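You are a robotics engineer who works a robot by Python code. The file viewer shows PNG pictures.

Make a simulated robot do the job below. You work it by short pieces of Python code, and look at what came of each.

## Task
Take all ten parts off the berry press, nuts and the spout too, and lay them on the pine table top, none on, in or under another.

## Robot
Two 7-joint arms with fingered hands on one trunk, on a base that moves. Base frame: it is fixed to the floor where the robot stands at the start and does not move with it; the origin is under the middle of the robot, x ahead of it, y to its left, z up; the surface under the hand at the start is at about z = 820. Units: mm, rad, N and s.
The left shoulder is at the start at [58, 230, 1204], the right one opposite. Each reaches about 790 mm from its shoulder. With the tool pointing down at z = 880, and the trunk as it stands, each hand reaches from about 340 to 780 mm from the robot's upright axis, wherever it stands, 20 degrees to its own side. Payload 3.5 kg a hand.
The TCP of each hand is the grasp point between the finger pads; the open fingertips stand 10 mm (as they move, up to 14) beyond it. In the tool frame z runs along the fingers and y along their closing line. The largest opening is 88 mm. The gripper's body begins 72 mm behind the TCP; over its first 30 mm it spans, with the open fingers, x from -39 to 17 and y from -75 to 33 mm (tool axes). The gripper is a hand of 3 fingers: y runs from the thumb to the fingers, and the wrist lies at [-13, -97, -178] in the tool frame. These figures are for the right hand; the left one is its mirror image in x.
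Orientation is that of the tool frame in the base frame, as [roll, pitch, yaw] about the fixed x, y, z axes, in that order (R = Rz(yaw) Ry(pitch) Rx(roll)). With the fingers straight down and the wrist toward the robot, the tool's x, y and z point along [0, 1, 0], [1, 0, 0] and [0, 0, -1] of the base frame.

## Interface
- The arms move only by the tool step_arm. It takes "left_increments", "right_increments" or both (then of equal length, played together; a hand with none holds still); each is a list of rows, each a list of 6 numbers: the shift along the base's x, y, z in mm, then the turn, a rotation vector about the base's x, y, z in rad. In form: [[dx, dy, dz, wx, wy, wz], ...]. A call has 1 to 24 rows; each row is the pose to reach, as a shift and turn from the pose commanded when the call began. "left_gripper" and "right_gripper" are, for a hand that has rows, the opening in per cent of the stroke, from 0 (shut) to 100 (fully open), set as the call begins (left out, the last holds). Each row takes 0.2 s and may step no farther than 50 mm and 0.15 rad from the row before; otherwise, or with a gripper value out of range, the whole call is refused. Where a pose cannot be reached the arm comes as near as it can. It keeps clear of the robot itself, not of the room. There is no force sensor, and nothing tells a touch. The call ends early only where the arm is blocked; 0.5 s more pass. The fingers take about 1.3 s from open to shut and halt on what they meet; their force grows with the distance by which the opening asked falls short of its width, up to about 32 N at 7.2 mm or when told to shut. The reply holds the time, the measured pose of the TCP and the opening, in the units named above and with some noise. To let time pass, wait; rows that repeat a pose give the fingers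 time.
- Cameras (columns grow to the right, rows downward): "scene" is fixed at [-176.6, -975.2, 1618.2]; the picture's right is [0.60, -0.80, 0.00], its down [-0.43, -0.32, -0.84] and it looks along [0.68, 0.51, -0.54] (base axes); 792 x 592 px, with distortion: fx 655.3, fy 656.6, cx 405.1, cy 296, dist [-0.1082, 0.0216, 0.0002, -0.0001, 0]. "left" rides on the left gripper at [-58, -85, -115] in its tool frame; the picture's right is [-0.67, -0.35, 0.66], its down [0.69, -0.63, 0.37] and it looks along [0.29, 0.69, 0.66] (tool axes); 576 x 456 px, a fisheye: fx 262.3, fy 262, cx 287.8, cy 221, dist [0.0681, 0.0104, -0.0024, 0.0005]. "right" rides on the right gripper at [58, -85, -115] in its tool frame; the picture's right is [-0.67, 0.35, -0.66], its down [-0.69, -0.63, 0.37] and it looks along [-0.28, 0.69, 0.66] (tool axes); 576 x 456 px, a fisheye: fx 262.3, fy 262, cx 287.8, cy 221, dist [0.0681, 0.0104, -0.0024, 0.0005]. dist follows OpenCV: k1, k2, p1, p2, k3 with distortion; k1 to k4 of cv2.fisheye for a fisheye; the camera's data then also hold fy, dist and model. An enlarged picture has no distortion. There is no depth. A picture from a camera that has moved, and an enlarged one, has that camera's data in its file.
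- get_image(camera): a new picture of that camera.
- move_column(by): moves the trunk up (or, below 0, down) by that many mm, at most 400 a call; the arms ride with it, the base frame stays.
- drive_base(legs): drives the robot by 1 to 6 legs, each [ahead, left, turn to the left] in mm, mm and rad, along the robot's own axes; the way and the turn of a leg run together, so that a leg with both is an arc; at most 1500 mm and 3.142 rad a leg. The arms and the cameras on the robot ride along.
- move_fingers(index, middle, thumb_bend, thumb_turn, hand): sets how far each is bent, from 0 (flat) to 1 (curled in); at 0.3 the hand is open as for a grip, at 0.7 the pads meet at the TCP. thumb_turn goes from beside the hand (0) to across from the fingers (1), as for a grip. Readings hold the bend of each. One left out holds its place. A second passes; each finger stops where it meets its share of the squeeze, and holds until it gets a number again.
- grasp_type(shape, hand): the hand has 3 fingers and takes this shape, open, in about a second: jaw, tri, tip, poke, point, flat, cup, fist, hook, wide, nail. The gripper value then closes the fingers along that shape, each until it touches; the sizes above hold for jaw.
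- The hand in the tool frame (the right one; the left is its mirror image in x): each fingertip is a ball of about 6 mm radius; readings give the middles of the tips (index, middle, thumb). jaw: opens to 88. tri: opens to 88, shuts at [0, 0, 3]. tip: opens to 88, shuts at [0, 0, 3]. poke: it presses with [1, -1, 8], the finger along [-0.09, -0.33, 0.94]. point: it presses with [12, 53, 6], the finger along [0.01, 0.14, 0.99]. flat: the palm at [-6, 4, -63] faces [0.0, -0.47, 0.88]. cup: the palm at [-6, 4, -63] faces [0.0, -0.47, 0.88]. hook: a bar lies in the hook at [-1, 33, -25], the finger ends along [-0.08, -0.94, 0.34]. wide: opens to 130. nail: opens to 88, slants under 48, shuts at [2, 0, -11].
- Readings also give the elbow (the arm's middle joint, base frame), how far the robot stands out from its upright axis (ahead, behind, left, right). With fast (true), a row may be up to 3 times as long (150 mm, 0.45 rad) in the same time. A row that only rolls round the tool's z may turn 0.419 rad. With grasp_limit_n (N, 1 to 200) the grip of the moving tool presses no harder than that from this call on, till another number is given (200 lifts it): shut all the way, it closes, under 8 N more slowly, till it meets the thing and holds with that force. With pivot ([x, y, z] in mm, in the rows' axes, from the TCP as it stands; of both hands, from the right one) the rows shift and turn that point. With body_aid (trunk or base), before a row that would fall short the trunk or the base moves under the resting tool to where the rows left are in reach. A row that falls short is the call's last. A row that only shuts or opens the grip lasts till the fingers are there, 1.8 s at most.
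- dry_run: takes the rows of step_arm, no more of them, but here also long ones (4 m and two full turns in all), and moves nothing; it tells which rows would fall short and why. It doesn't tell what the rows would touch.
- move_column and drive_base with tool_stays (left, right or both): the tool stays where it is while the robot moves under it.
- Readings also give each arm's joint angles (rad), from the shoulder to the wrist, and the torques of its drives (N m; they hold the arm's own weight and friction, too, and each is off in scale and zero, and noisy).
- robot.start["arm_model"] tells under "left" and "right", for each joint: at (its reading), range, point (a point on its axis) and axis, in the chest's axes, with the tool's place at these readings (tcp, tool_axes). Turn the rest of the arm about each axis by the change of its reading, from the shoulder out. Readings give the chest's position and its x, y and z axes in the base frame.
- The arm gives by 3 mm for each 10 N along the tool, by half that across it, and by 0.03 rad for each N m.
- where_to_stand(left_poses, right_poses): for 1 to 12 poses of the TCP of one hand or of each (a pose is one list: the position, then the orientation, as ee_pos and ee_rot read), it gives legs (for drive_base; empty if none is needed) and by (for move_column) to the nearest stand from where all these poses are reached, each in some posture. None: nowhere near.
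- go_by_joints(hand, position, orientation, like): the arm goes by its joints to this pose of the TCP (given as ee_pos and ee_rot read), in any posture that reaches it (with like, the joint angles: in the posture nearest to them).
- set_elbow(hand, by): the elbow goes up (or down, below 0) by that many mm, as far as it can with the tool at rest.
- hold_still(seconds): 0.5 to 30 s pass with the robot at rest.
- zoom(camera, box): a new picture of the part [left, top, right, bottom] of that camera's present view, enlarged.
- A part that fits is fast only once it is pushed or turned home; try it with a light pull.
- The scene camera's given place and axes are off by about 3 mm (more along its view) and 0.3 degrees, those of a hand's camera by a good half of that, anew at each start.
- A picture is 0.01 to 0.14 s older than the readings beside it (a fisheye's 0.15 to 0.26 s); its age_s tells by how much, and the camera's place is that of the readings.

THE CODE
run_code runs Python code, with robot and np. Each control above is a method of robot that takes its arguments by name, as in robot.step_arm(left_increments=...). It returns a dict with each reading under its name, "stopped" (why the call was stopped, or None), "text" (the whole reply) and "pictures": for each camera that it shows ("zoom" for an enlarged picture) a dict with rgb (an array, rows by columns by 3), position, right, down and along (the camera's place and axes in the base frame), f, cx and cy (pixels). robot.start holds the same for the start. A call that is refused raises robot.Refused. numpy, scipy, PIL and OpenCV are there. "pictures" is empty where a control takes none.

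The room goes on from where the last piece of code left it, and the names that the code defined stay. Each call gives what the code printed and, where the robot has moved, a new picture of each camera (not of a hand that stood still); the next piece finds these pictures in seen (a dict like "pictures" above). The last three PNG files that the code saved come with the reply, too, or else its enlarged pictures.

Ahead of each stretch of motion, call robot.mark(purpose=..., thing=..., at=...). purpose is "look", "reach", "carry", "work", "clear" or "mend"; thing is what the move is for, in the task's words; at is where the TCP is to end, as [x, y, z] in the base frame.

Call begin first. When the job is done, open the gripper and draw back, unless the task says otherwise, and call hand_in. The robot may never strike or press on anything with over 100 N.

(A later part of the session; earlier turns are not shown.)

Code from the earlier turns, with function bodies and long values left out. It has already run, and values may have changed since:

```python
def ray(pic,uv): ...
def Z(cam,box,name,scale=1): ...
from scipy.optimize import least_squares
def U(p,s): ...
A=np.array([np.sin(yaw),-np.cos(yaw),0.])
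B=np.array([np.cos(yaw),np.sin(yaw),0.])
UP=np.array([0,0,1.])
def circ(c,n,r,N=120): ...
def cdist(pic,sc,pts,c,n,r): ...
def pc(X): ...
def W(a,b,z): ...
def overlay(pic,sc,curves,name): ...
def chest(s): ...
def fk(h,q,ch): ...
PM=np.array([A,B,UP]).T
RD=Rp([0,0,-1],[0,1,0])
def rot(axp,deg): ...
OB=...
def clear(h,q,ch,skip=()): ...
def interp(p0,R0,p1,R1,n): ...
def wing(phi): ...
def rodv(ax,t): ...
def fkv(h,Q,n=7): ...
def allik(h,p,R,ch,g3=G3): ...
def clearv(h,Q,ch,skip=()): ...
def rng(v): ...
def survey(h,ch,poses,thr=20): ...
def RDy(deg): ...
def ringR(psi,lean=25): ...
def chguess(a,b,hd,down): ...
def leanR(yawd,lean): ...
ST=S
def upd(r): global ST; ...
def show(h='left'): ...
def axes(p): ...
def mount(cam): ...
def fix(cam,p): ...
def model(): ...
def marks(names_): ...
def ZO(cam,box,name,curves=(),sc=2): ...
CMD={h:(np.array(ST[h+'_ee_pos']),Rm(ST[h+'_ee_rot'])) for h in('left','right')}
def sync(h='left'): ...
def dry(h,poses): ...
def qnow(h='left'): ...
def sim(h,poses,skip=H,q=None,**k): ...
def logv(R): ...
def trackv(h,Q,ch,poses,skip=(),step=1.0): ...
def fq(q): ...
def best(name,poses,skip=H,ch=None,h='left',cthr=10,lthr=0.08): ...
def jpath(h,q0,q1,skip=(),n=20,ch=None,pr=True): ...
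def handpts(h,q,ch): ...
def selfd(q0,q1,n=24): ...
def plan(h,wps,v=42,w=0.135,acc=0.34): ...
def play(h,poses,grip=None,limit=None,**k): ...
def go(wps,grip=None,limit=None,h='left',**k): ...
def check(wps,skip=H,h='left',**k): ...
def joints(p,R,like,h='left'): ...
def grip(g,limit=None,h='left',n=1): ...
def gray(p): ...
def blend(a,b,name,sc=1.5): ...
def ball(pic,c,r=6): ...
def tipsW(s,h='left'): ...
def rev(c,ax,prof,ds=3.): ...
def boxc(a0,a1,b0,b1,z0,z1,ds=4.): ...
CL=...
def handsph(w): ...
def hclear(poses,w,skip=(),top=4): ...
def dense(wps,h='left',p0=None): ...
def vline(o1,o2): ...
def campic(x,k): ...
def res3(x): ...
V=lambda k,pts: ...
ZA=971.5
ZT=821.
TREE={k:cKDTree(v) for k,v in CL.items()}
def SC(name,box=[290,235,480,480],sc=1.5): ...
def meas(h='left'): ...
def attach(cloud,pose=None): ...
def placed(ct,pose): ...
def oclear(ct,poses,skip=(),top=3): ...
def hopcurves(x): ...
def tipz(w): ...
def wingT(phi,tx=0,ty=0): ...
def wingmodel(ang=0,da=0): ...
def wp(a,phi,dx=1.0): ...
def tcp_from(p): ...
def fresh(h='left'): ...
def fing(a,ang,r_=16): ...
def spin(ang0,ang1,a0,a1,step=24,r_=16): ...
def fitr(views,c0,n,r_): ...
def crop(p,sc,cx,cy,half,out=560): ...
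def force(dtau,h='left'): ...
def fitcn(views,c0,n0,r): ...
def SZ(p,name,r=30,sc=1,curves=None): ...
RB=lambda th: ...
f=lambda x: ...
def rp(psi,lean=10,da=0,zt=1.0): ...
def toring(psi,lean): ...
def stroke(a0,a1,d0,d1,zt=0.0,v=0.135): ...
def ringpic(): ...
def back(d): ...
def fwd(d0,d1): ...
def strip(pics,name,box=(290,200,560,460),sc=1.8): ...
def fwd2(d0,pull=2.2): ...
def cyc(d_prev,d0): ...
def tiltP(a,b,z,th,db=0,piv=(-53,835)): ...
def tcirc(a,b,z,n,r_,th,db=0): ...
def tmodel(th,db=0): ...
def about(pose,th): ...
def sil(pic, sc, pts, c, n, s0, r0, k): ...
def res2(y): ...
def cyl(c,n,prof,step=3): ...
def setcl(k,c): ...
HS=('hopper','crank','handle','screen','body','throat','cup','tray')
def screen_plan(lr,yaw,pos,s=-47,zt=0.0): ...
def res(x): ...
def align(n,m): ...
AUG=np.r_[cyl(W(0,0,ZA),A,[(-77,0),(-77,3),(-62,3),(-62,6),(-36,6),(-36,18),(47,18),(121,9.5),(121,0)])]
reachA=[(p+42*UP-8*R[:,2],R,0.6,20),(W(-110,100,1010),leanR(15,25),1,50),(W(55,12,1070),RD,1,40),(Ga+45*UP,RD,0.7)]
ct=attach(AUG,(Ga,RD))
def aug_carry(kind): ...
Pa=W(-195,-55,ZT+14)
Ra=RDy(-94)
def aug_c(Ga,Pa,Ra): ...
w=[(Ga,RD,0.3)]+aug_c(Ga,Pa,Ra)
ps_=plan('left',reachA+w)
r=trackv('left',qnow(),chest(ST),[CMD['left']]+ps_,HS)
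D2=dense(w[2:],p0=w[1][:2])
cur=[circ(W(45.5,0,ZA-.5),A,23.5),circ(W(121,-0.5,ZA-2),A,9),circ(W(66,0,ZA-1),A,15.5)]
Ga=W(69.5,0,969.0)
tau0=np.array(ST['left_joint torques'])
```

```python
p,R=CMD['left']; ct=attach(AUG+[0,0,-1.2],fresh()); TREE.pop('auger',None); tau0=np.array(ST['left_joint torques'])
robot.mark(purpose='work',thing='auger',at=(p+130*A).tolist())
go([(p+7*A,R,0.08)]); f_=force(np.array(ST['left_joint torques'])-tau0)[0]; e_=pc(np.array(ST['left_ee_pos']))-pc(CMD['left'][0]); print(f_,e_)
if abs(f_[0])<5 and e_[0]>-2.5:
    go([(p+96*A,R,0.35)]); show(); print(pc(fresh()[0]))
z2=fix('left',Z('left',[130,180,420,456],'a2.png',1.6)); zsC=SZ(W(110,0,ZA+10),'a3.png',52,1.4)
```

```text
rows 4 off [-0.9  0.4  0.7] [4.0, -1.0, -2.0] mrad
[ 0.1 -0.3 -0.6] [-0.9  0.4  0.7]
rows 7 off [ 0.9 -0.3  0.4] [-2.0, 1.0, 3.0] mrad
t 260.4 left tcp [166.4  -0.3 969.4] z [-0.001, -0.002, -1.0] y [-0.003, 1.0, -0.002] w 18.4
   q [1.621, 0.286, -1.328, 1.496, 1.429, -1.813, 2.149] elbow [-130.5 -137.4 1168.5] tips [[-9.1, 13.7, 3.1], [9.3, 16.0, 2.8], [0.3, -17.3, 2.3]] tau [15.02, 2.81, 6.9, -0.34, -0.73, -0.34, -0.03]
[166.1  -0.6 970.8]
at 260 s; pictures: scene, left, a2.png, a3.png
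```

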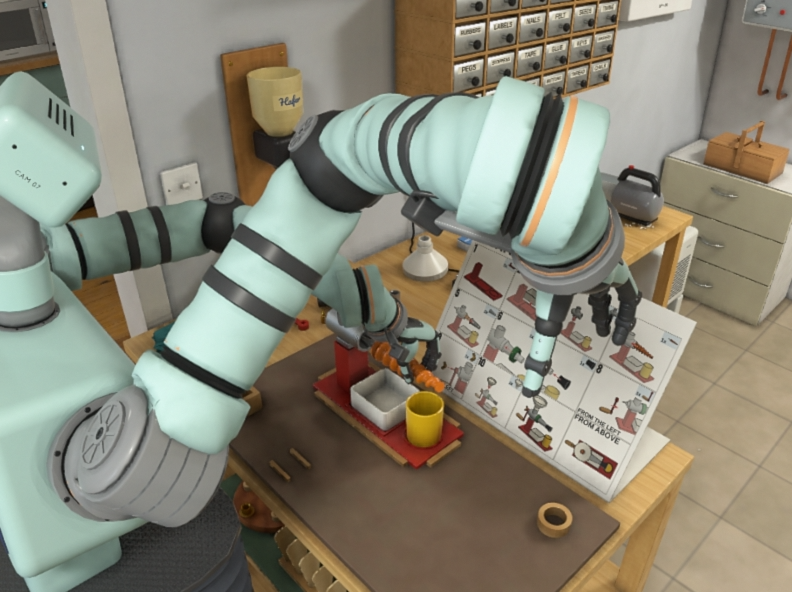

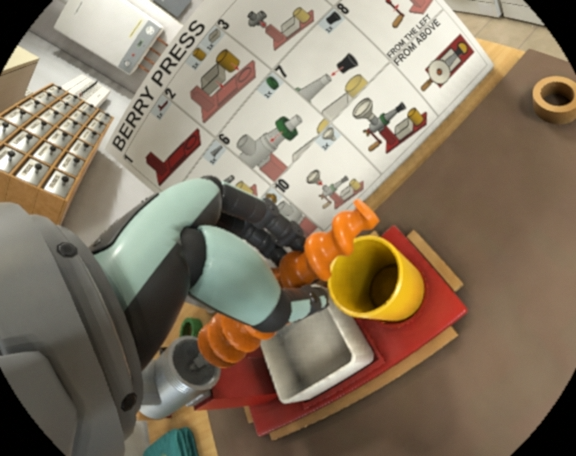

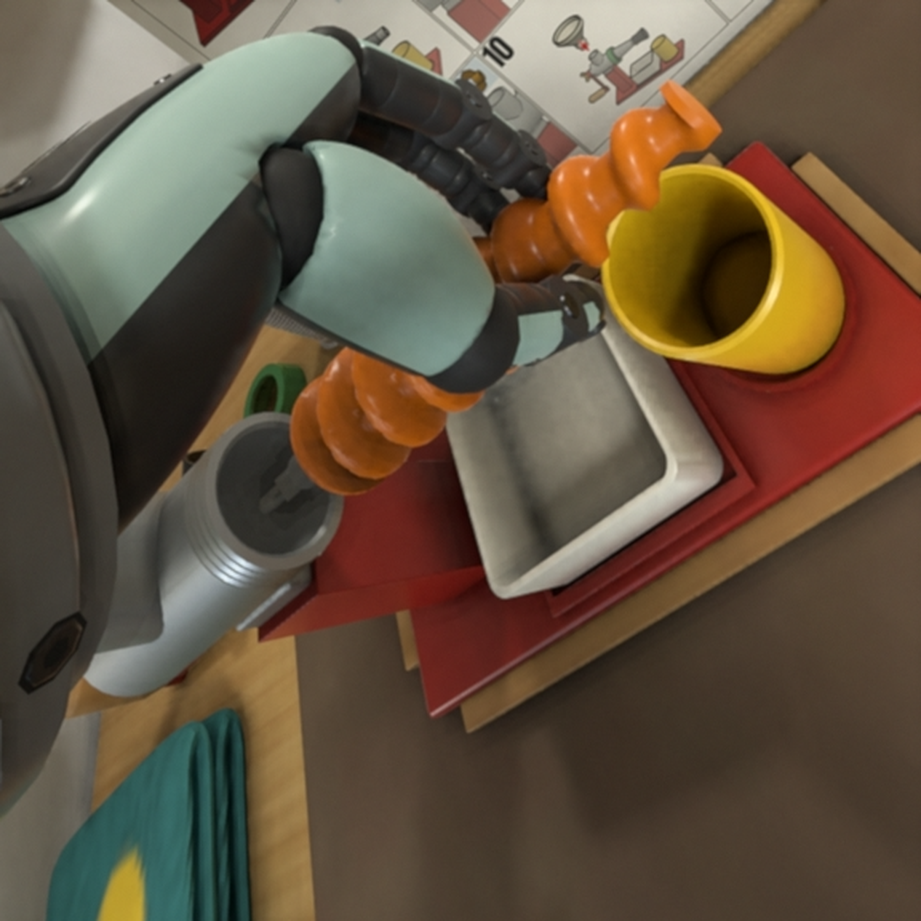

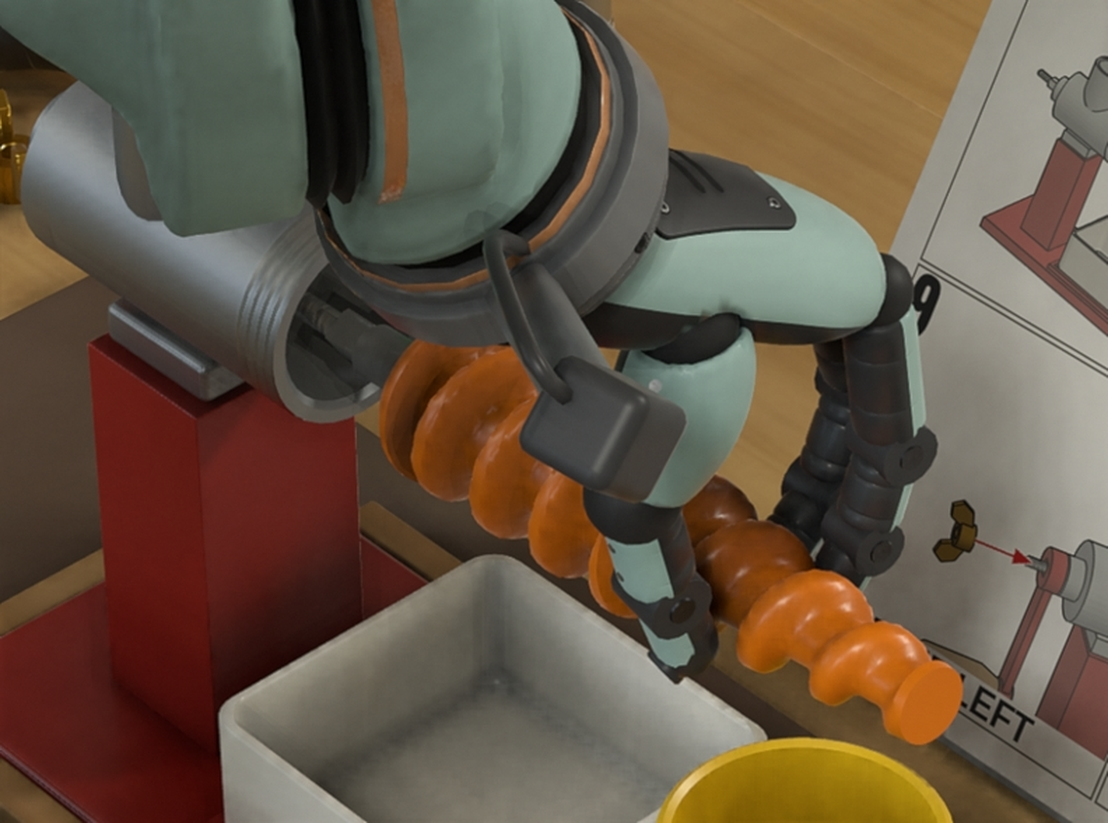

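```python
def aug_c(m1,y1,m2,y2):
    return [(Ga+136*A,RD,0.45,4),(W(208,-25,1000),RD,0.55,25),(W(*m1),RDy(y1),0.7,50),(W(*m2),RDy(y2),0.7,50),(Pa+75*UP,Ra,0.6,25),(Pa+28*UP,Ra,0.45)]
for m1,y1,m2,y2 in [((100,-95,1070),-12,(-125,-85,1040),-62),((110,-110,1000),-5,(-110,-130,960),-45),((110,-120,990),-10,(-100,-140,950),-50),((110,-110,1000),0,(-130,-110,950),-40),((100,-60,1075),-25,(-125,-40,1050),-75)]:
    w=aug_c(m1,y1,m2,y2); ps_=plan('left',w); r=trackv('left',qnow(),chest(ST),[CMD['left']]+ps_,HS); cm=min(clear('left',q,chest(ST),HS+('shirt',)) for q in r['h'][0]); D2=dense(w[1:],p0=w[0][:2])
    print(m1,m2,len(ps_),'e %.0f lim %.2f'%(r['e'][0],r['l'][0]),cm,hclear(D2,20,('hopper','table'),2),oclear(ct,D2,('hopper','table'),4))
print(OB['block'])
```

```text
(100, -95, 1070) (-125, -85, 1040) 28 e 0 lim 0.23 (17, 'upper', 'wall') [((0, 'thumb', 98), 'shirt'), ((25, 'middle', 98), 'mat')] [((1, 98), 'shirt'), ((16, 2), 'body'), ((22, 98), 'mat'), ((27, 98), 'wing')]
(110, -110, 1000) (-110, -130, 960) 30 e 0 lim 0.05 (14, 'fore', 'wall') [((0, 'thumb', 91), 'shirt'), ((25, 'middle', 91), 'mat')] [((1, 91), 'shirt'), ((16, 2), 'body'), ((22, 91), 'mat'), ((27, 91), 'wing')]
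(110, -120, 990) (-100, -140, 950) 29 e 0 lim 0.05 (13, 'fore', 'wall') [((0, 'thumb', 91), 'shirt'), ((25, 'middle', 91), 'mat')] [((1, 91), 'shirt'), ((16, 2), 'body'), ((22, 91), 'mat'), ((27, 91), 'wing')]
(110, -110, 1000) (-130, -110, 950) 31 e 0 lim 0.09 (13, 'fore', 'wall') [((0, 'thumb', 96), 'shirt'), ((25, 'middle', 96), 'mat')] [((1, 96), 'shirt'), ((16, 2), 'body'), ((22, 96), 'mat'), ((27, 96), 'wing')]
(100, -60, 1075) (-125, -40, 1050) 28 e 0 lim 0.44 (17, 'upper', 'wall') [((0, 'thumb', 97), 'shirt'), ((25, 'middle', 97), 'mat')] [((1, 97), 'shirt'), ((8, 14), 'body'), ((22, 97), 'mat'), ((27, 97), 'wing')]
(-108, -64, -204, -155, 835, 871)
at 260 s; pictures: none, as the robot has not moved
```

```python
w=aug_c((100,-88,1070),-14,(-125,-75,1042),-65); r=check(w,HS+('shirt',)); print(oclear(ct,dense(w[1:],p0=w[0][:2]),('hopper','table','shirt'),3))
robot.mark(purpose='carry',thing='auger',at=Pa.tolist())
if r['e'][0]<2:
    go(w); show(); print(pc(fresh()[0]),pc(CMD['left'][0]))
    z2=fix('left',Z('left',[130,150,450,456],'a2.png',1.7)); zsC=SZ(Pa+30*UP+30*B,'a3.png',52,1.2)
```

```text
rows 28 e 0 lim 0.27 vmax 0.11 (15, 'upper', 'wall') [0.6 1.0 -0.6 1.6 2.2 -1.6 -0.7] | every row is in reach
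[((16, 2), 'body'), ((22, 97), 'mat'), ((27, 97), 'wing')]
rows 28 off [-0.9 -0.   1.1] [-2.0, 3.0, 1.0] mrad
t 267.7 left tcp [-195.9  -55.   864.1] z [-0.003, -0.002, -1.0] y [0.998, -0.068, -0.003] w 19.0
   q [0.646, 1.045, -0.565, 1.628, 2.21, -1.576, -0.73] elbow [-412.2 -301.1 1054.6] tips [[-0.5, 13.3, 1.1], [8.5, 14.9, 1.6], [-0.9, -16.1, 2.4]] tau [11.46, 6.69, 6.64, 1.41, 0.27, 0.06, 0.05]
[-194.5  -57.1  867.1] [-195.  -55.  863.]
at 268 s; pictures: scene, left, a2.png, a3.png
```

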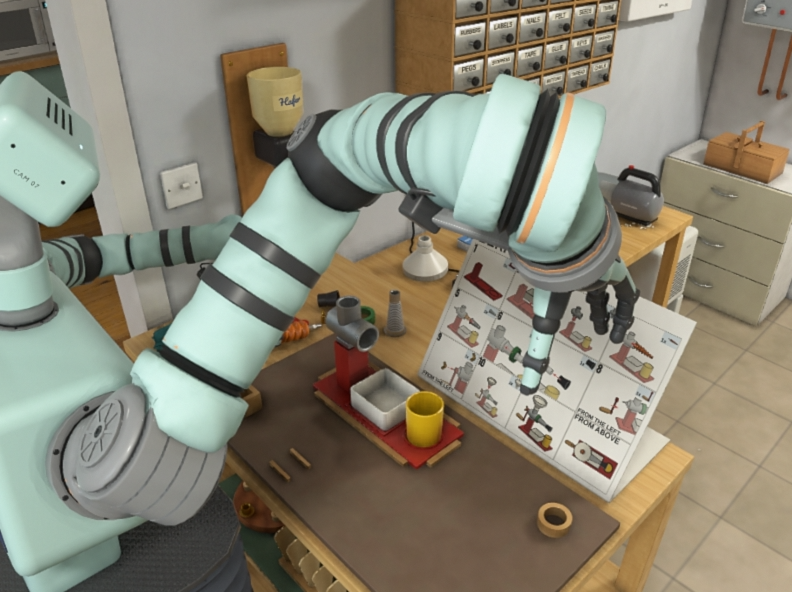

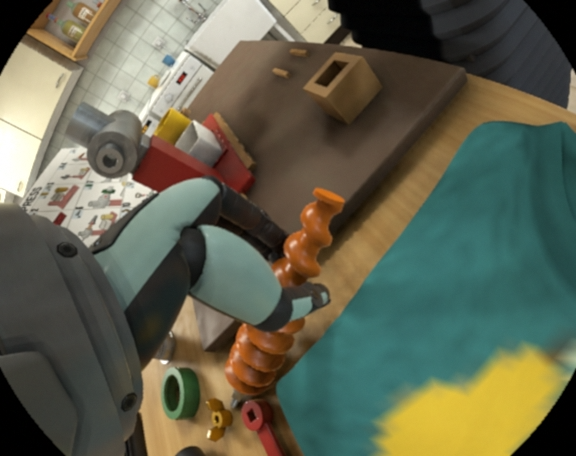

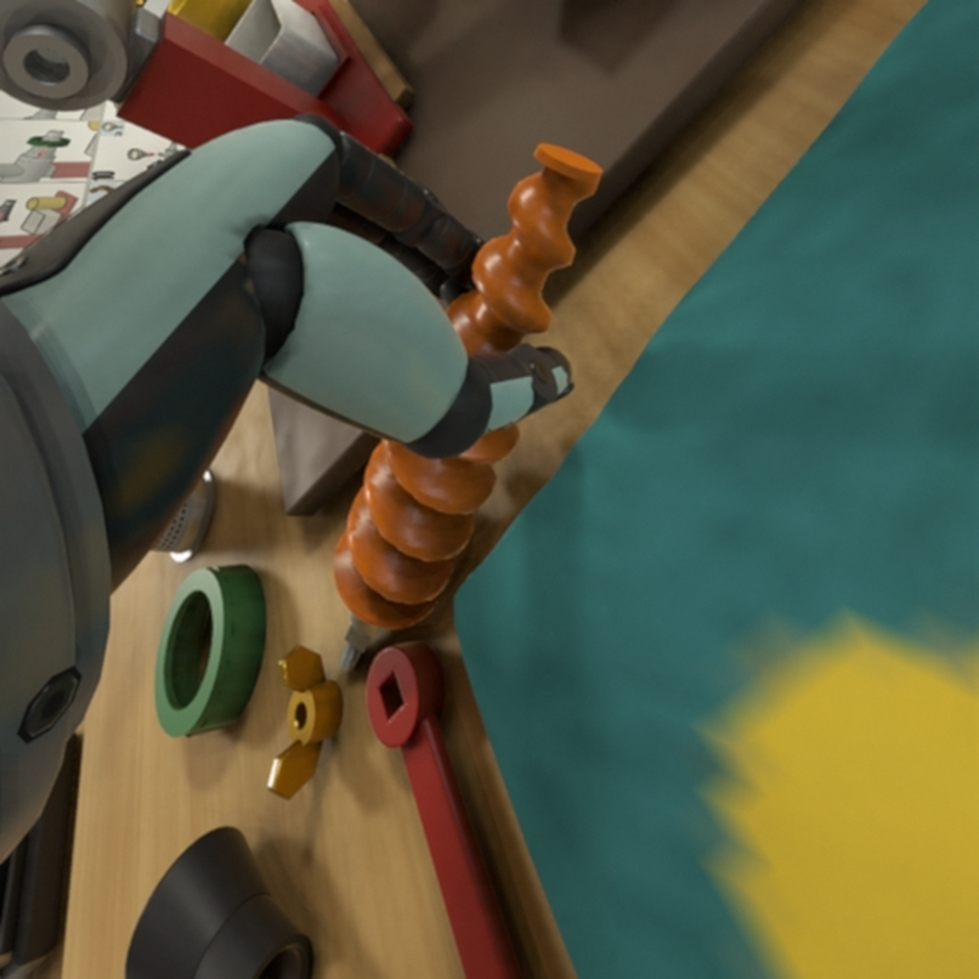

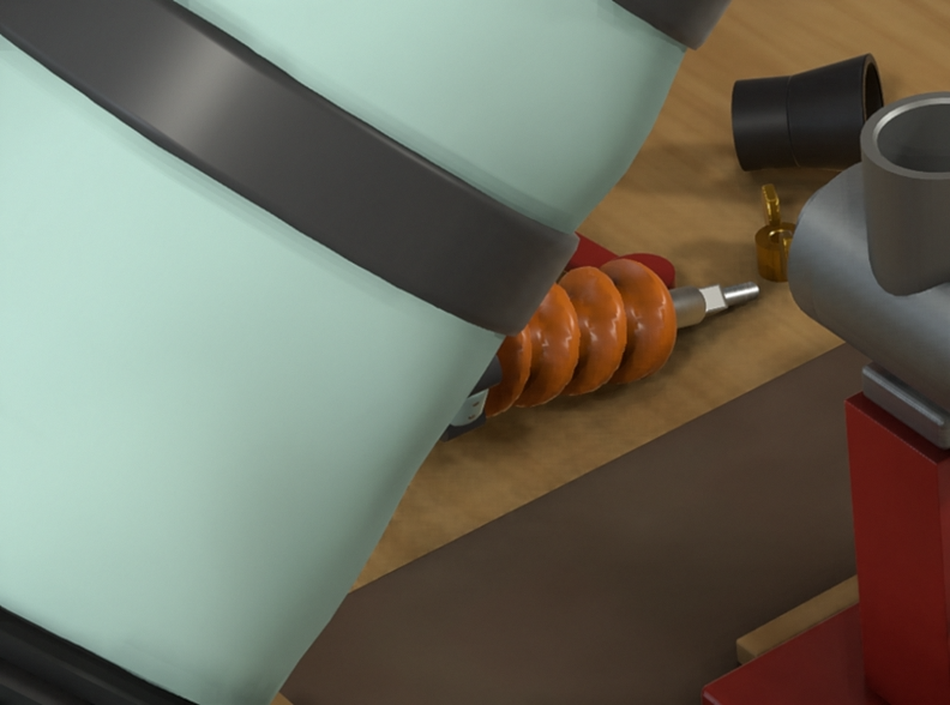

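```python
o1,d1=ray(z2,U((347,668),1.7)); o2,d2=ray(zsC,U((756,290),1.2))
t=np.linalg.lstsq(np.c_[d1,-d2],o2-o1,rcond=None)[0]; E1=(o1+t[0]*d1+o2+t[1]*d2)/2; print(pc(E1),np.linalg.norm(o1+t[0]*d1-o2-t[1]*d2))
o3,d3=ray(z2,U((569,160),1.7)); d3=d3/np.linalg.norm(d3)
ts=np.linspace(60,200,1401); L_=np.linalg.norm(o3+ts[:,None]*d3-E1,axis=1); i=np.abs(L_-198).argmin(); E2=o3+ts[i]*d3; print(ts[i],L_[i],pc(E2),L_[::200])
disc=[(535,152),(545,143),(575,150),(598,166),(602,176),(590,178),(560,168)]
def res(x):
    c=x[:3]; n=(c-E1)/np.linalg.norm(c-E1); return np.r_[cdist(z2,1.7,disc,c,n,8.8),0.5*(np.linalg.norm(c-E1)-198)]
s_=least_squares(res,E2); print(pc(s_.x),s_.fun.round(1)); pf,Rf=fresh(); print((s_.x-pf)@Rf,(E1-pf)@Rf)
E2=s_.x; n=(E2-E1)/np.linalg.norm(E2-E1); print(np.degrees(PM.T@n))
cur=[circ(E1+s*n,n,r_) for s,r_ in ((0,3),(41,18),(124,18),(147,15),(198,9))]
overlay(z2,1.7,cur,'a2.png'); overlay(zsC,1.2,cur,'a3.png')
```

```text
[-216.4   86.6  823.6] 1.696193416754311
142.8 198.00490993719094 [-182.7 -100.1  880.3] [225.5 216.3 208.6 202.6 198.4 196.2 196.1 197.9]
[-192.2 -100.7  890.7] [ 0.1  0.4  0.9  0.3 -0.1  0.4  0.4  1.2]
[-43.5   5.2 -23.4] [142.1 -31.5  43.2]
[  6.9 -53.5  19.2]
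at 268 s; pictures: a2.png, a3.png
```

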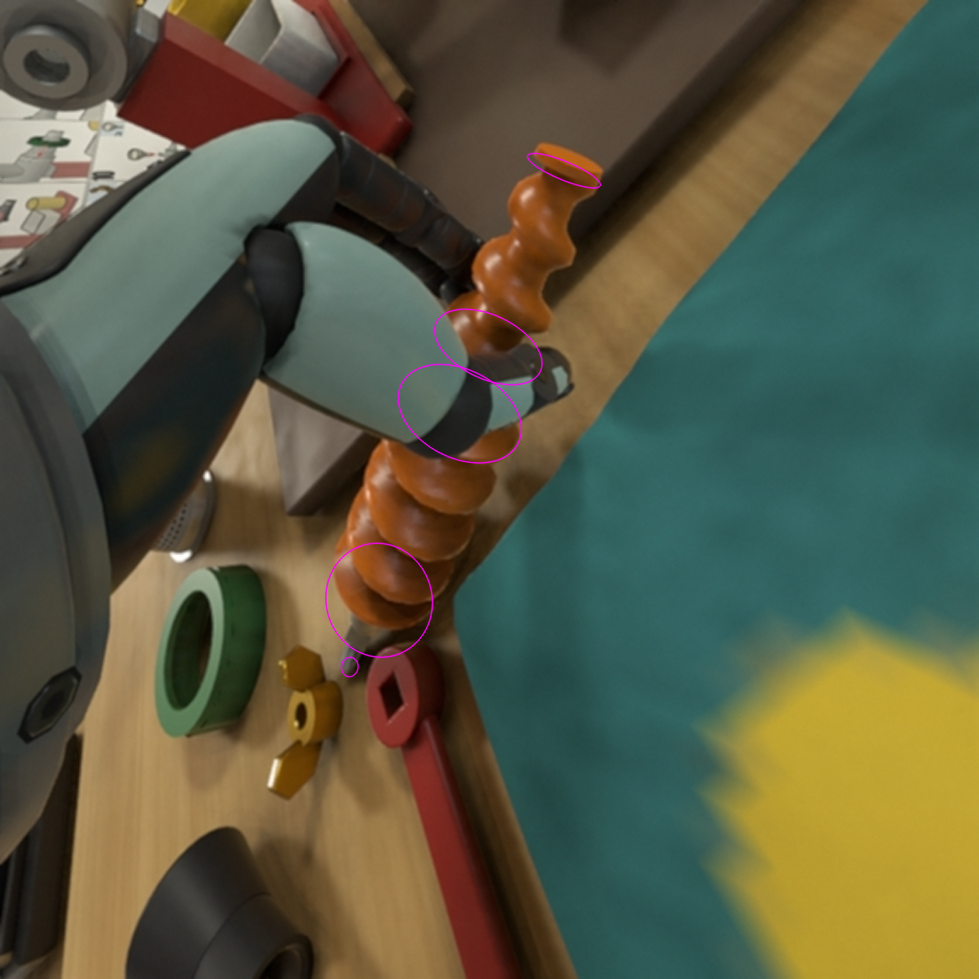

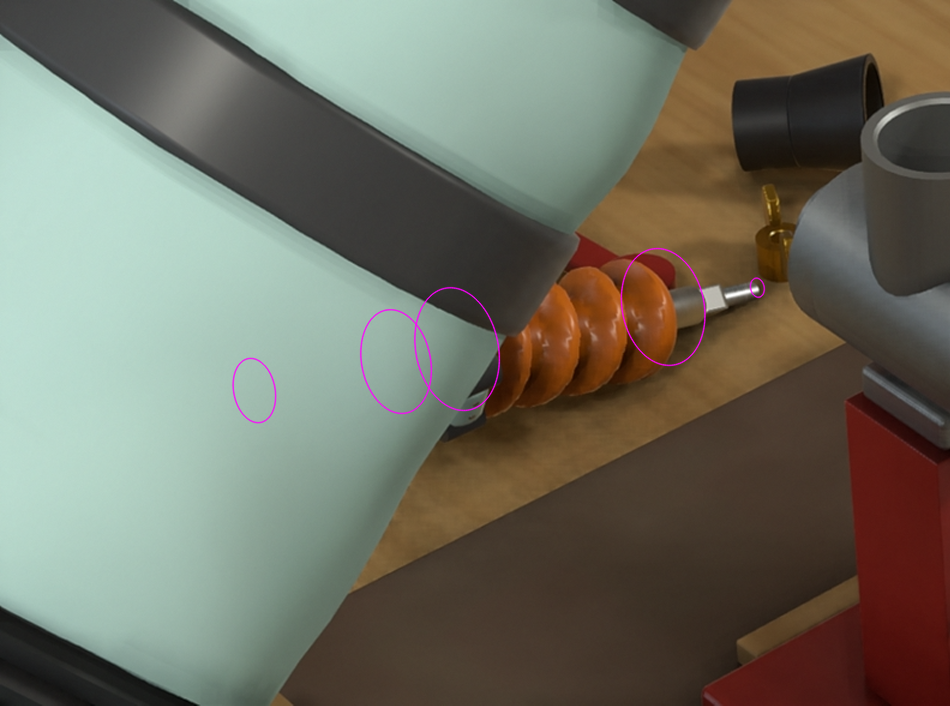

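```python
p,R=CMD['left']; R2=rot([1,0,0],12)@RDy(-101); P2=W(-195,-74,835.3)
w=[(P2+9*UP+2*B,rot([1,0,0],10)@RDy(-100),0.3,3),(P2,R2,0.15)]; r=check(w,HS+('shirt',))
go(w); show(); print(pc(fresh()[0]))
z2=fix('left',Z('left',[130,150,450,456],'a2.png',1.7)); zsC=SZ(Pa+30*UP+30*B,'a3.png',52,1.2)
```

```text
rows 8 e 0 lim 0.67 vmax 0.04 (32, 'fore', 'wall') [0.5 1.0 -0.5 1.8 2.0 -1.4 -1.0] | every row is in reach
rows 8 off [ 0.2 -1.3  1. ] [-3.0, -3.0, 2.0] mrad
t 269.7 left tcp [-194.8  -75.3  836.3] z [0.003, 0.205, -0.979] y [0.982, -0.185, -0.036] w 4.5
   q [0.454, 1.026, -0.454, 1.782, 2.014, -1.457, -0.944] elbow [-413.6 -339.2 1022.6] tips [[-4.9, 0.1, 0.3], [7.7, 5.2, 1.2], [2.3, 1.3, -1.3]] tau [9.46, 6.14, 6.28, 2.32, 0.26, 0.25, -0.08]
[-196.2  -75.6  836.5]
at 270 s; pictures: scene, left, a2.png, a3.png
```

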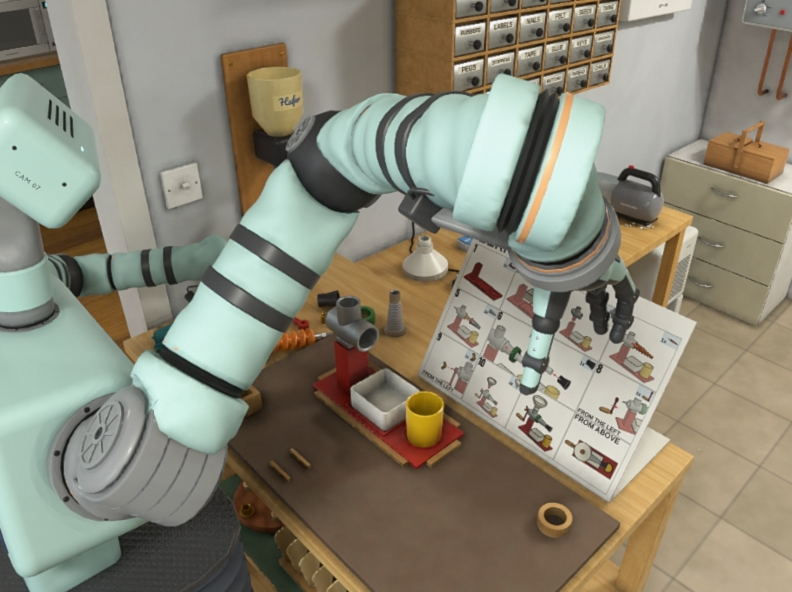

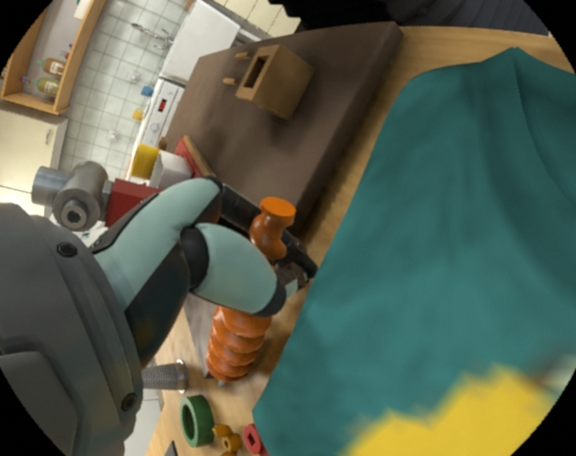

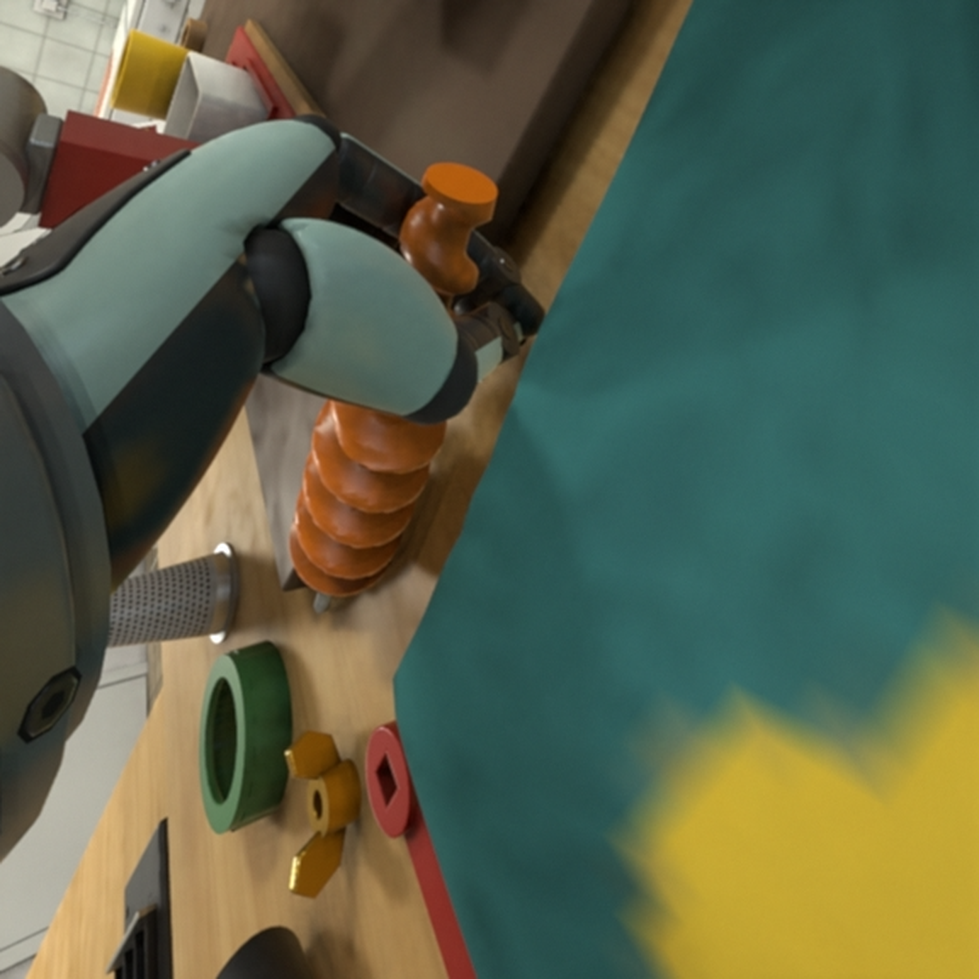

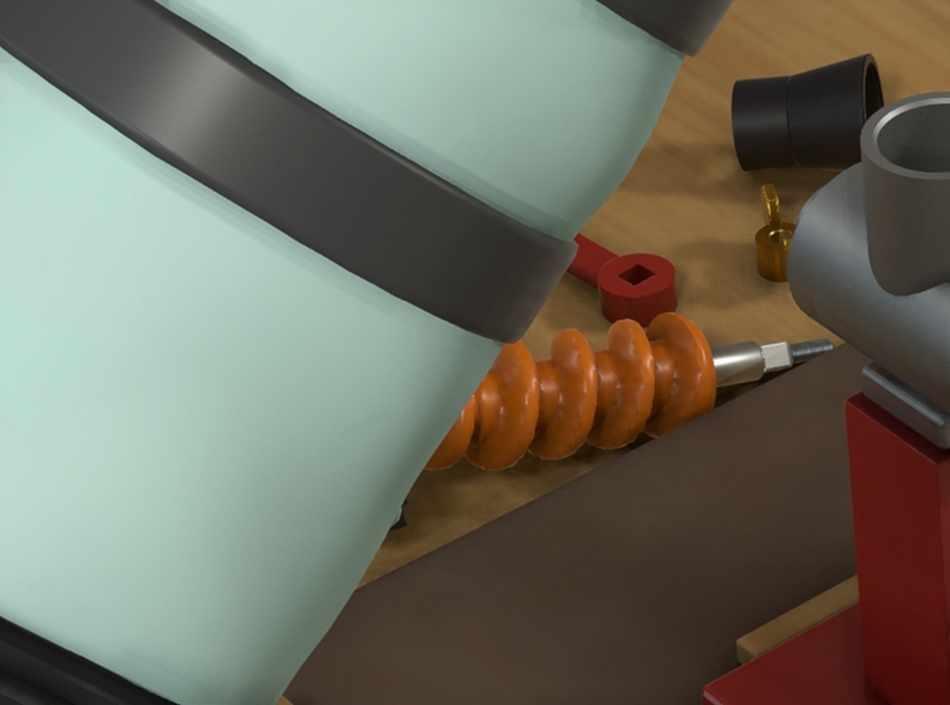

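```python
robot.mark(purpose='clear',thing='auger',at=(P2+60*UP).tolist())
grip(20); grip(30); grip(44)
z2=fix('left',Z('left',[130,150,450,456],'a2.png',1.7)); zsC=SZ(Pa+30*UP+30*B,'a3.png',52,1.2)
```

```text
rows 1 off [ 0.7 -1.7  0.6] [-2.0, -2.0, -2.0] mrad
   width 16.3 tips [[-5.2, 14.0, 3.1], [8.1, 15.6, 4.6], [-0.7, -16.5, 3.3]]
rows 1 off [ 0.1 -1.8  1. ] [-2.0, -2.0, -1.0] mrad
   width 28.8 tips [[-5.2, 18.5, 2.9], [9.6, 19.8, 1.5], [-0.1, -21.4, 2.3]]
rows 1 off [-2.  -0.2  0.2] [-0.0, -5.0, -0.0] mrad
   width 40.4 tips [[-5.0, 25.2, 3.4], [8.3, 24.3, 3.0], [-0.1, -28.1, 3.4]]
at 273 s; pictures: scene, left, a2.png, a3.png
```

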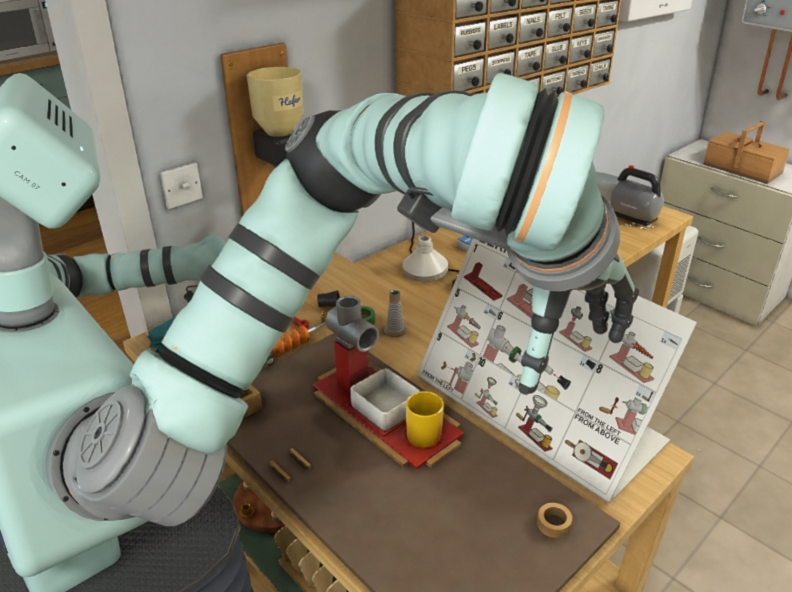

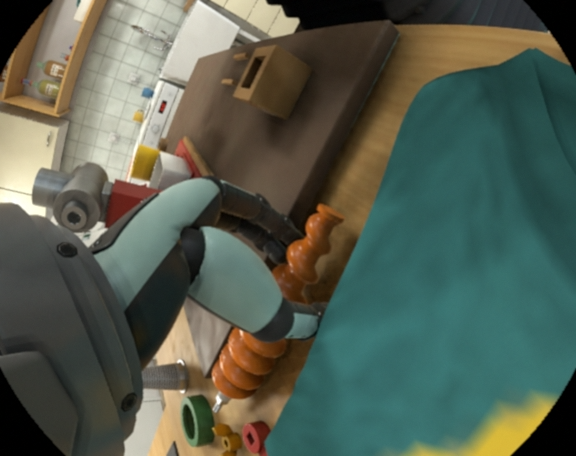

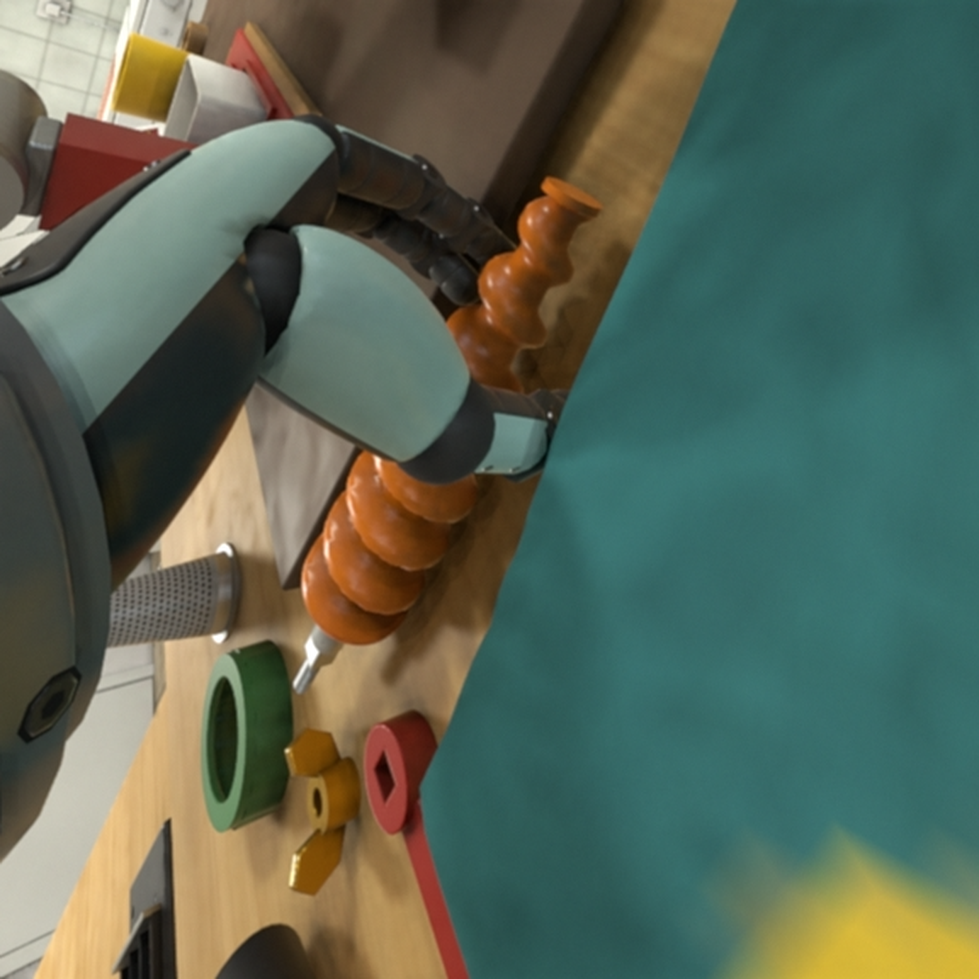

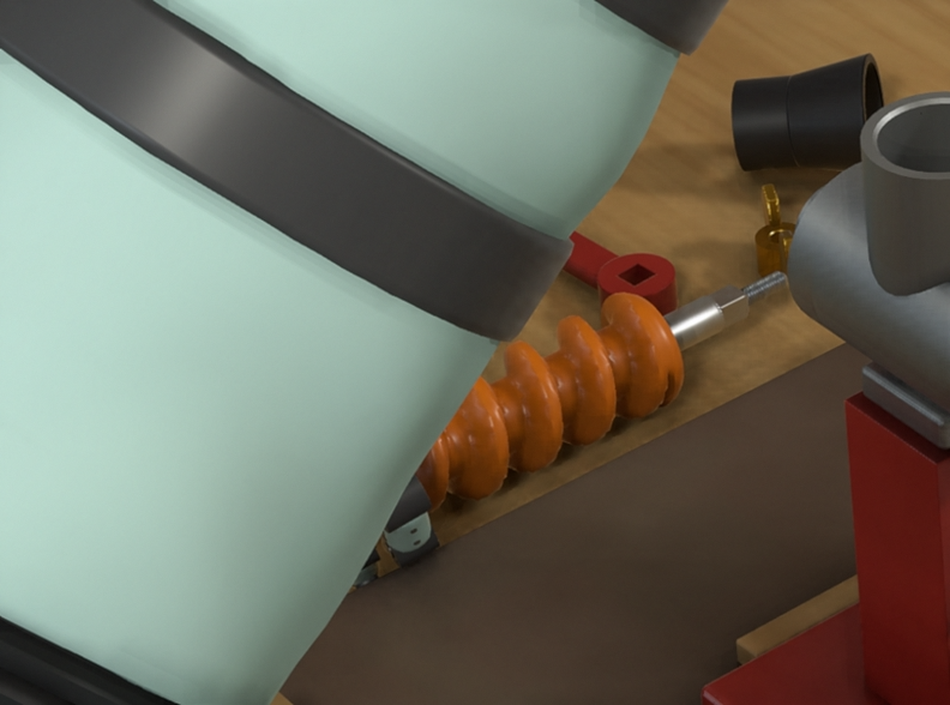

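```python
o2,d2=ray(zsC,U((784,277),1.2)); E1=o2+d2*(ZT+18-o2[2])/d2[2]; o3,d3=ray(z2,U((572,196),1.7)); E2=o3+d3*(ZT+18-o3[2])/d3[2]; print(pc(E1),pc(E2),np.linalg.norm(E1-E2))
n=(E2-E1)/np.linalg.norm(E2-E1); setcl('auger',cyl(E1,n,[(0,0),(0,3),(15,3),(15,6),(48,6),(48,18),(124,18),(198,9.5),(198,0)]))
HS=('hopper','crank','handle','screen','body','throat','cup','tray')
p,R=CMD['left']; LB=76; Rb=leanR(0,LB); Gb=W(-6,0,ZA+2.0)
reachB=[(p-48*R[:,2],R,0.5,15),(W(-175,-50,945),rot([0,0,1],-55)@rot([0,1,0],-25)@RD,1,50),(Gb-85*Rb[:,2],Rb,1,25),(Gb-48*Rb[:,2],Rb,0.6)]
r=check(reachB,HS+('shirt',)); print(hclear(dense(reachB)[3:],62,('hopper','table'),4))
BODY=np.r_[CL['body'],np.array([[a_,b_,z_] for a_ in (-13,13) for b_ in (-13,13) for z_ in range(905,945,3)],float)]
ct=attach(BODY,(Gb,Rb)); Rq=rot([0,1,0],90)@Rb; F=Rb.T@(W(45.5,0,ZA)-Gb); Pb=W(-22,137,ZT+0.5)-Rq@F; print(pc(Pb))
carryB=[(Gb+55*UP,Rb,0.3,8),(W(-15,60,1035),rot([0,1,0],30)@Rb,0.7,35),(Pb+75*UP,Rq,0.7,25),(Pb+14*UP,Rq,0.5,5),(Pb,Rq,0.15)]
check(reachB+[(Gb,Rb,0.3)]+carryB,HS+('shirt',)); D2=dense(carryB,p0=(Gb,Rb)); print(hclear(D2,60,('hopper','table','body'),4)); print(oclear(ct,D2[9:],('hopper','table','body'),4))
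```

```text
[-196.6   83.6  839. ] [-194.  -112.2  839. ] 195.7317346389013
rows 22 e 0 lim 0.48 vmax 0.10 (15, 'fore', 'wall') [0.7 1.1 -0.8 1.9 1.9 -0.1 0.7] | every row is in reach
[((-3, 'thumb', 0), 'shirt'), ((12, 'index', 0), 'mat'), ((13, 'thumb', 67), 'body'), ((19, 'index', 0), 'auger')]
[-20. 137. 873.]
rows 50 e 189 lim 0.00 vmax 0.19 (12, 'upper', 'wall') [2.0 0.2 -2.6 1.1 1.9 -0.7 1.5] | every row is in reach
[((26, 'middle', 0), 'base'), ((29, 'index', 56), 'sheet3'), ((29, 'index', 59), 'sheet2'), ((30, 'thumb', 59), 'mat')]
[((12, 46), 'sheet1'), ((12, 50), 'sheet0'), ((13, 40), 'sheet2'), ((18, 0), 'base')]
at 273 s; pictures: scene
```

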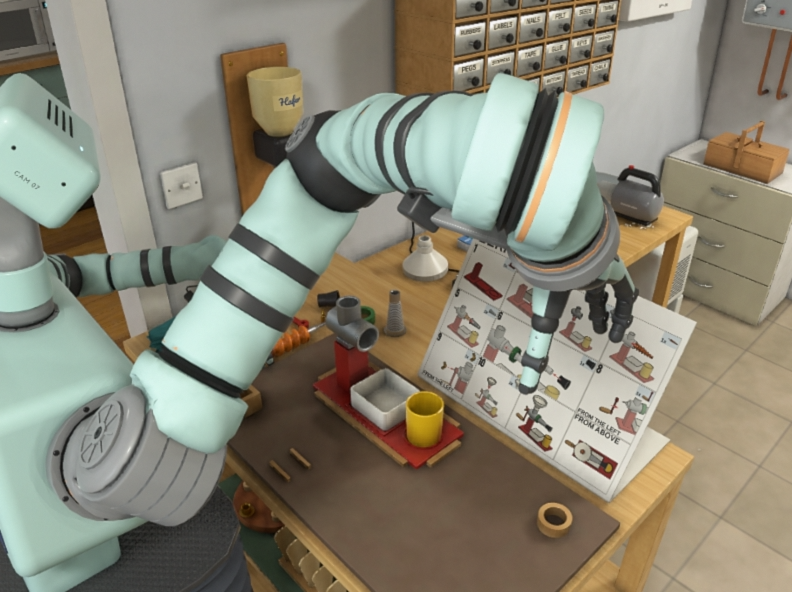

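```python
def body_plan(LB,mid=0,psi=0):
    Rb=rot([1,0,0],-psi)@leanR(0,LB); Gb=W(-6,0,ZA)-Rb@np.array([1.6,0,0])
    p,R=CMD['left']
    reachB=[(p-48*R[:,2],R,0.5,15),(W(-170,-45,950),rot([0,0,1],-55)@rot([0,1,0],-20)@RD,1,50),(Gb-85*Rb[:,2],Rb,1,25),(Gb-48*Rb[:,2],Rb,0.6)]
    Rq=rot([0,1,0],90)@Rb; F=Rb.T@(W(45.5,0,ZA)-Gb); Pb=W(-22,137,ZT+0.5)-Rq@F
    carryB=[(Gb+55*UP,Rb,0.3,8),(W(-15,60,1035),rot([0,1,0],30)@Rb,0.7,35),(Pb+75*UP,Rq,0.7,25),(Pb+14*UP,Rq,0.5,5),(Pb,Rq,0.15)]
    return reachB,(Gb,Rb),carryB,(Pb,Rq)
for LB,psi in ((76,0),(90,0),(65,0),(55,0),(76,-15),(76,15)):
    reachB,g_,carryB,q_=body_plan(LB,0,psi); ps_=plan('left',reachB+[g_+(0.3,1)]+carryB); r=trackv('left',qnow(),chest(ST),[CMD['left']]+ps_,HS)
    cm=min(clear('left',q,chest(ST),HS+('shirt',)) for q in r['h'][0])
    print(LB,psi,'e %.0f lim %.2f v %.2f'%(r['e'][0],r['l'][0],r['v'][0]),cm)
    if (LB,psi) in ((76,0),(55,0),(90,0)):
        for q,ps1 in list(zip(r['h'][0,1:],ps_))[8::4]: print('     ',pc(ps1[0]),fq(q),pc(fk('left',q,chest(ST))[2][3]))
```

```text
76 0 e 189 lim 0.00 v 0.29 (13, 'upper', 'wall')
      [-173.9  -51.2  939.3] [0.7 1.2 -0.6 1.7 2.2 -1.4 -0.1] [-426.8 -298.7 1086.3]
      [-146.3  -32.   962.6] [0.7 1.1 -0.5 1.7 2.3 -1.2 0.2] [-425.7 -304.2 1074.8]
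      [-113.8  -14.1  979.9] [0.5 1.1 -0.5 1.8 2.3 -0.8 0.4] [-423.9 -325.6 1045.5]
      [-62.   -0.  987.1] [0.6 1.1 -0.7 1.9 1.9 -0.2 0.7] [-419.9 -317.  1046.4]
      [ -5.7   0.  973.5] [1.1 1.1 -1.4 1.9 1.9 0.3 0.6] [-399.4 -248.7 1113.2]
      [  -5.6    0.2 1023.7] [1.2 1.2 -1.5 2.0 2.1 0.3 0.6] [-403.6 -243.3 1162.1]
      [ -11.9   40.3 1032.7] [1.9 1.1 -2.0 1.9 2.6 0.2 0.4] [-351.4 -211.8 1277.3]
      [ -16.    74.8 1018.2] [2.2 0.8 -2.5 1.7 2.8 0.1 0.4] [-248.8 -194.5 1352.5]
      [-18.  102.3 987. ] [2.4 0.4 -2.6 1.6 2.9 -0.0 0.5] [-124.  -196.6 1368.1]
      [-19.9 129.7 955.9] [2.3 0.1 -2.6 1.4 2.4 -0.3 1.1] [ -54.8 -197.2 1332.2]
      [-20.4 137.  882.9] [2.0 0.2 -2.6 1.1 1.9 -0.6 1.5] [ -93.2 -152.7 1244.8]
90 0 e 188 lim 0.00 v 0.13 (14, 'upper', 'wall')
      [-173.8  -50.9  939.7] [0.7 1.2 -0.6 1.7 2.2 -1.4 -0.1] [-426.8 -298.5 1086.6]
      [-149.1  -33.1  956.1] [0.7 1.1 -0.5 1.6 2.4 -1.2 0.1] [-422.3 -304.1 1066.9]
      [-121.1  -17.2  964.3] [0.5 1.0 -0.4 1.6 2.5 -0.9 0.2] [-411.2 -328.  1021.3]
      [-92.5  -1.4 972.4] [0.4 0.8 -0.4 1.7 2.5 -0.5 0.2] [-386.2 -357.4  971.5]
      [-20.2   0.  973.1] [0.5 0.8 -0.6 1.8 2.3 -0.3 0.3] [-366.5 -329.5  967.1]
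      [  -6.     0.  1009.3] [0.6 0.9 -0.7 1.9 2.2 -0.1 0.4] [-384.4 -302.3 1005.8]
      [ -10.3   28.5 1031.4] [1.1 1.2 -1.3 1.9 2.4 0.1 0.4] [-400.6 -243.3 1138.6]
      [ -15.5   67.4 1026.6] [1.8 1.1 -2.0 1.8 2.6 0.1 0.3] [-344.2 -202.5 1266.1]
      [-17.5  95.  995.4] [2.2 0.8 -2.4 1.6 2.8 0.1 0.4] [-239.6 -180.  1331.8]
      [-19.4 122.6 964.3] [2.3 0.4 -2.6 1.5 2.9 -0.0 0.6] [-117.  -182.2 1342.6]
      [-20.4 137.  898.6] [2.2 0.2 -2.6 1.3 2.4 -0.1 1.1] [ -67.6 -175.5 1296.9]
65 0 e 0 lim 0.49 v 0.15 (20, 'fore', 'wall')
55 0 e 0 lim 0.47 v 0.15 (16, 'palm', 'sheet2')
      [-173.7  -50.8  939.9] [0.7 1.2 -0.6 1.7 2.2 -1.4 -0.1] [-426.8 -298.4 1086.7]
      [-136.3  -29.1  975.3] [0.7 1.2 -0.6 1.8 2.1 -1.1 0.3] [-429.2 -301.  1089.5]
      [ -90.7   -7.6 1009.5] [0.7 1.2 -0.6 2.0 1.7 -0.7 1.0] [-432.7 -304.4 1094.1]
      [-27.9   0.  988.8] [0.7 1.0 -0.7 2.0 1.2 -0.7 1.6] [-397.9 -282.2 1046.9]
      [ -5.1   0.  995.8] [0.8 0.9 -0.7 2.0 1.1 -0.8 1.7] [-382.8 -269.2 1039.4]
      [  -7.9   17.3 1029.9] [1.0 1.0 -0.7 2.0 1.3 -1.0 1.7] [-377.1 -237.8 1081.6]
      [ -14.7   59.2 1032.1] [1.2 0.9 -0.9 1.8 1.4 -1.4 1.7] [-337.3 -190.4 1130.6]
      [ -17.1   87.9 1003.1] [1.4 0.7 -1.1 1.6 1.4 -1.6 1.6] [-282.6 -159.6 1149.7]
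      [-19.1 115.6 971.5] [1.5 0.5 -1.2 1.3 1.3 -1.8 1.6] [-213.7 -141.6 1152.6]
      [-20.7 137.  918.7] [1.5 0.3 -1.4 0.9 1.2 -1.8 1.4] [-142.1 -144.3 1128.3]
      [-20.7 137.  872.1] [1.5 0.2 -1.4 0.8 1.1 -1.7 1.4] [-127.6 -151.7 1104.9]
76 -15 e 240 lim 0.00 v 0.14 (13, 'upper', 'wall')
76 15 e 0 lim 0.54 v 0.17 (18, 'upper', 'wall')
at 273 s; pictures: none, as the robot has not moved
```

```python
reachB,(Gb,Rb),carryB,(Pb,Rq)=body_plan(63)
ct=attach(BODY,(Gb,Rb)); r=check(reachB+[(Gb,Rb,0.3,1)]+carryB,HS+('shirt',)); D2=dense(carryB,p0=(Gb,Rb))
print(hclear(dense(reachB+[(Gb,Rb)])[8:],62,('hopper','table'),4)); print(hclear(D2,60,('hopper','table','body'),4)); print(oclear(ct,D2[9:],('hopper','table','body'),4)); print(np.round(r['h'][0,:,5].max(),2))
if r['e'][0]<2:
    robot.mark(purpose='clear',thing='auger',at=reachB[0][0].tolist())
    go([reachB[0][:2]+(0.6,)])
    robot.mark(purpose='reach',thing='body',at=Gb.tolist())
    go(reachB[1:],grip=72); show(); print(pc(fresh()[0]),pc(CMD['left'][0]))
    cur=[circ(W(45.5,0,ZA),A,23.5),circ(W(-37.5,0,ZA),A,23.5),circ(W(-51,0,ZA),A,12),circ(W(0,0,1021),UP,19.8)]
    z2=fix('left',ZO('left',[230,190,430,400],'a2.png',cur,1.6)); zsC=SZ(W(-40,0,ZA),'a3.png',52,1.3,cur)
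```

```text
rows 50 e 0 lim 0.49 vmax 0.16 (20, 'fore', 'wall') [1.4 0.3 -1.4 0.9 1.1 -1.6 1.4] | every row is in reach
[((7, 'thumb', 65), 'body'), ((21, 'middle', 66), 'base'), ((23, 'thumb', 0), 'shirt'), ((36, 'thumb', 0), 'auger')]
[((13, 'index', 59), 'sheet2'), ((18, 'index', 55), 'sheet3'), ((26, 'middle', 0), 'base'), ((29, 'thumb', 59), 'mat')]
[((12, 45), 'sheet1'), ((12, 50), 'sheet0'), ((13, 40), 'sheet2'), ((18, 0), 'base')]
-0.48
rows 4 off [ 0.7 -0.7  0.7] [-2.0, -1.0, -0.0] mrad
rows 20 off [0.4 0.6 1.3] [1.0, 1.0, -1.0] mrad
t 278.6 left tcp [-47.7   0.6 996. ] z [0.891, -0.0, -0.454] y [0.001, 1.0, 0.001] w 64.4
   q [0.654, 1.082, -0.649, 2.005, 1.288, -0.518, 1.429] elbow [-416.1 -300.7 1060. ] tips [[-4.4, 36.5, 2.5], [9.0, 37.2, 4.6], [-0.3, -38.5, 3.0]] tau [10.34, 6.14, 6.15, 0.88, -0.17, 0.32, 0.03]
[-48.1  -1.2 996. ] [-48.    0.  994.7]
at 279 s; pictures: scene, left, a2.png, a3.png
```

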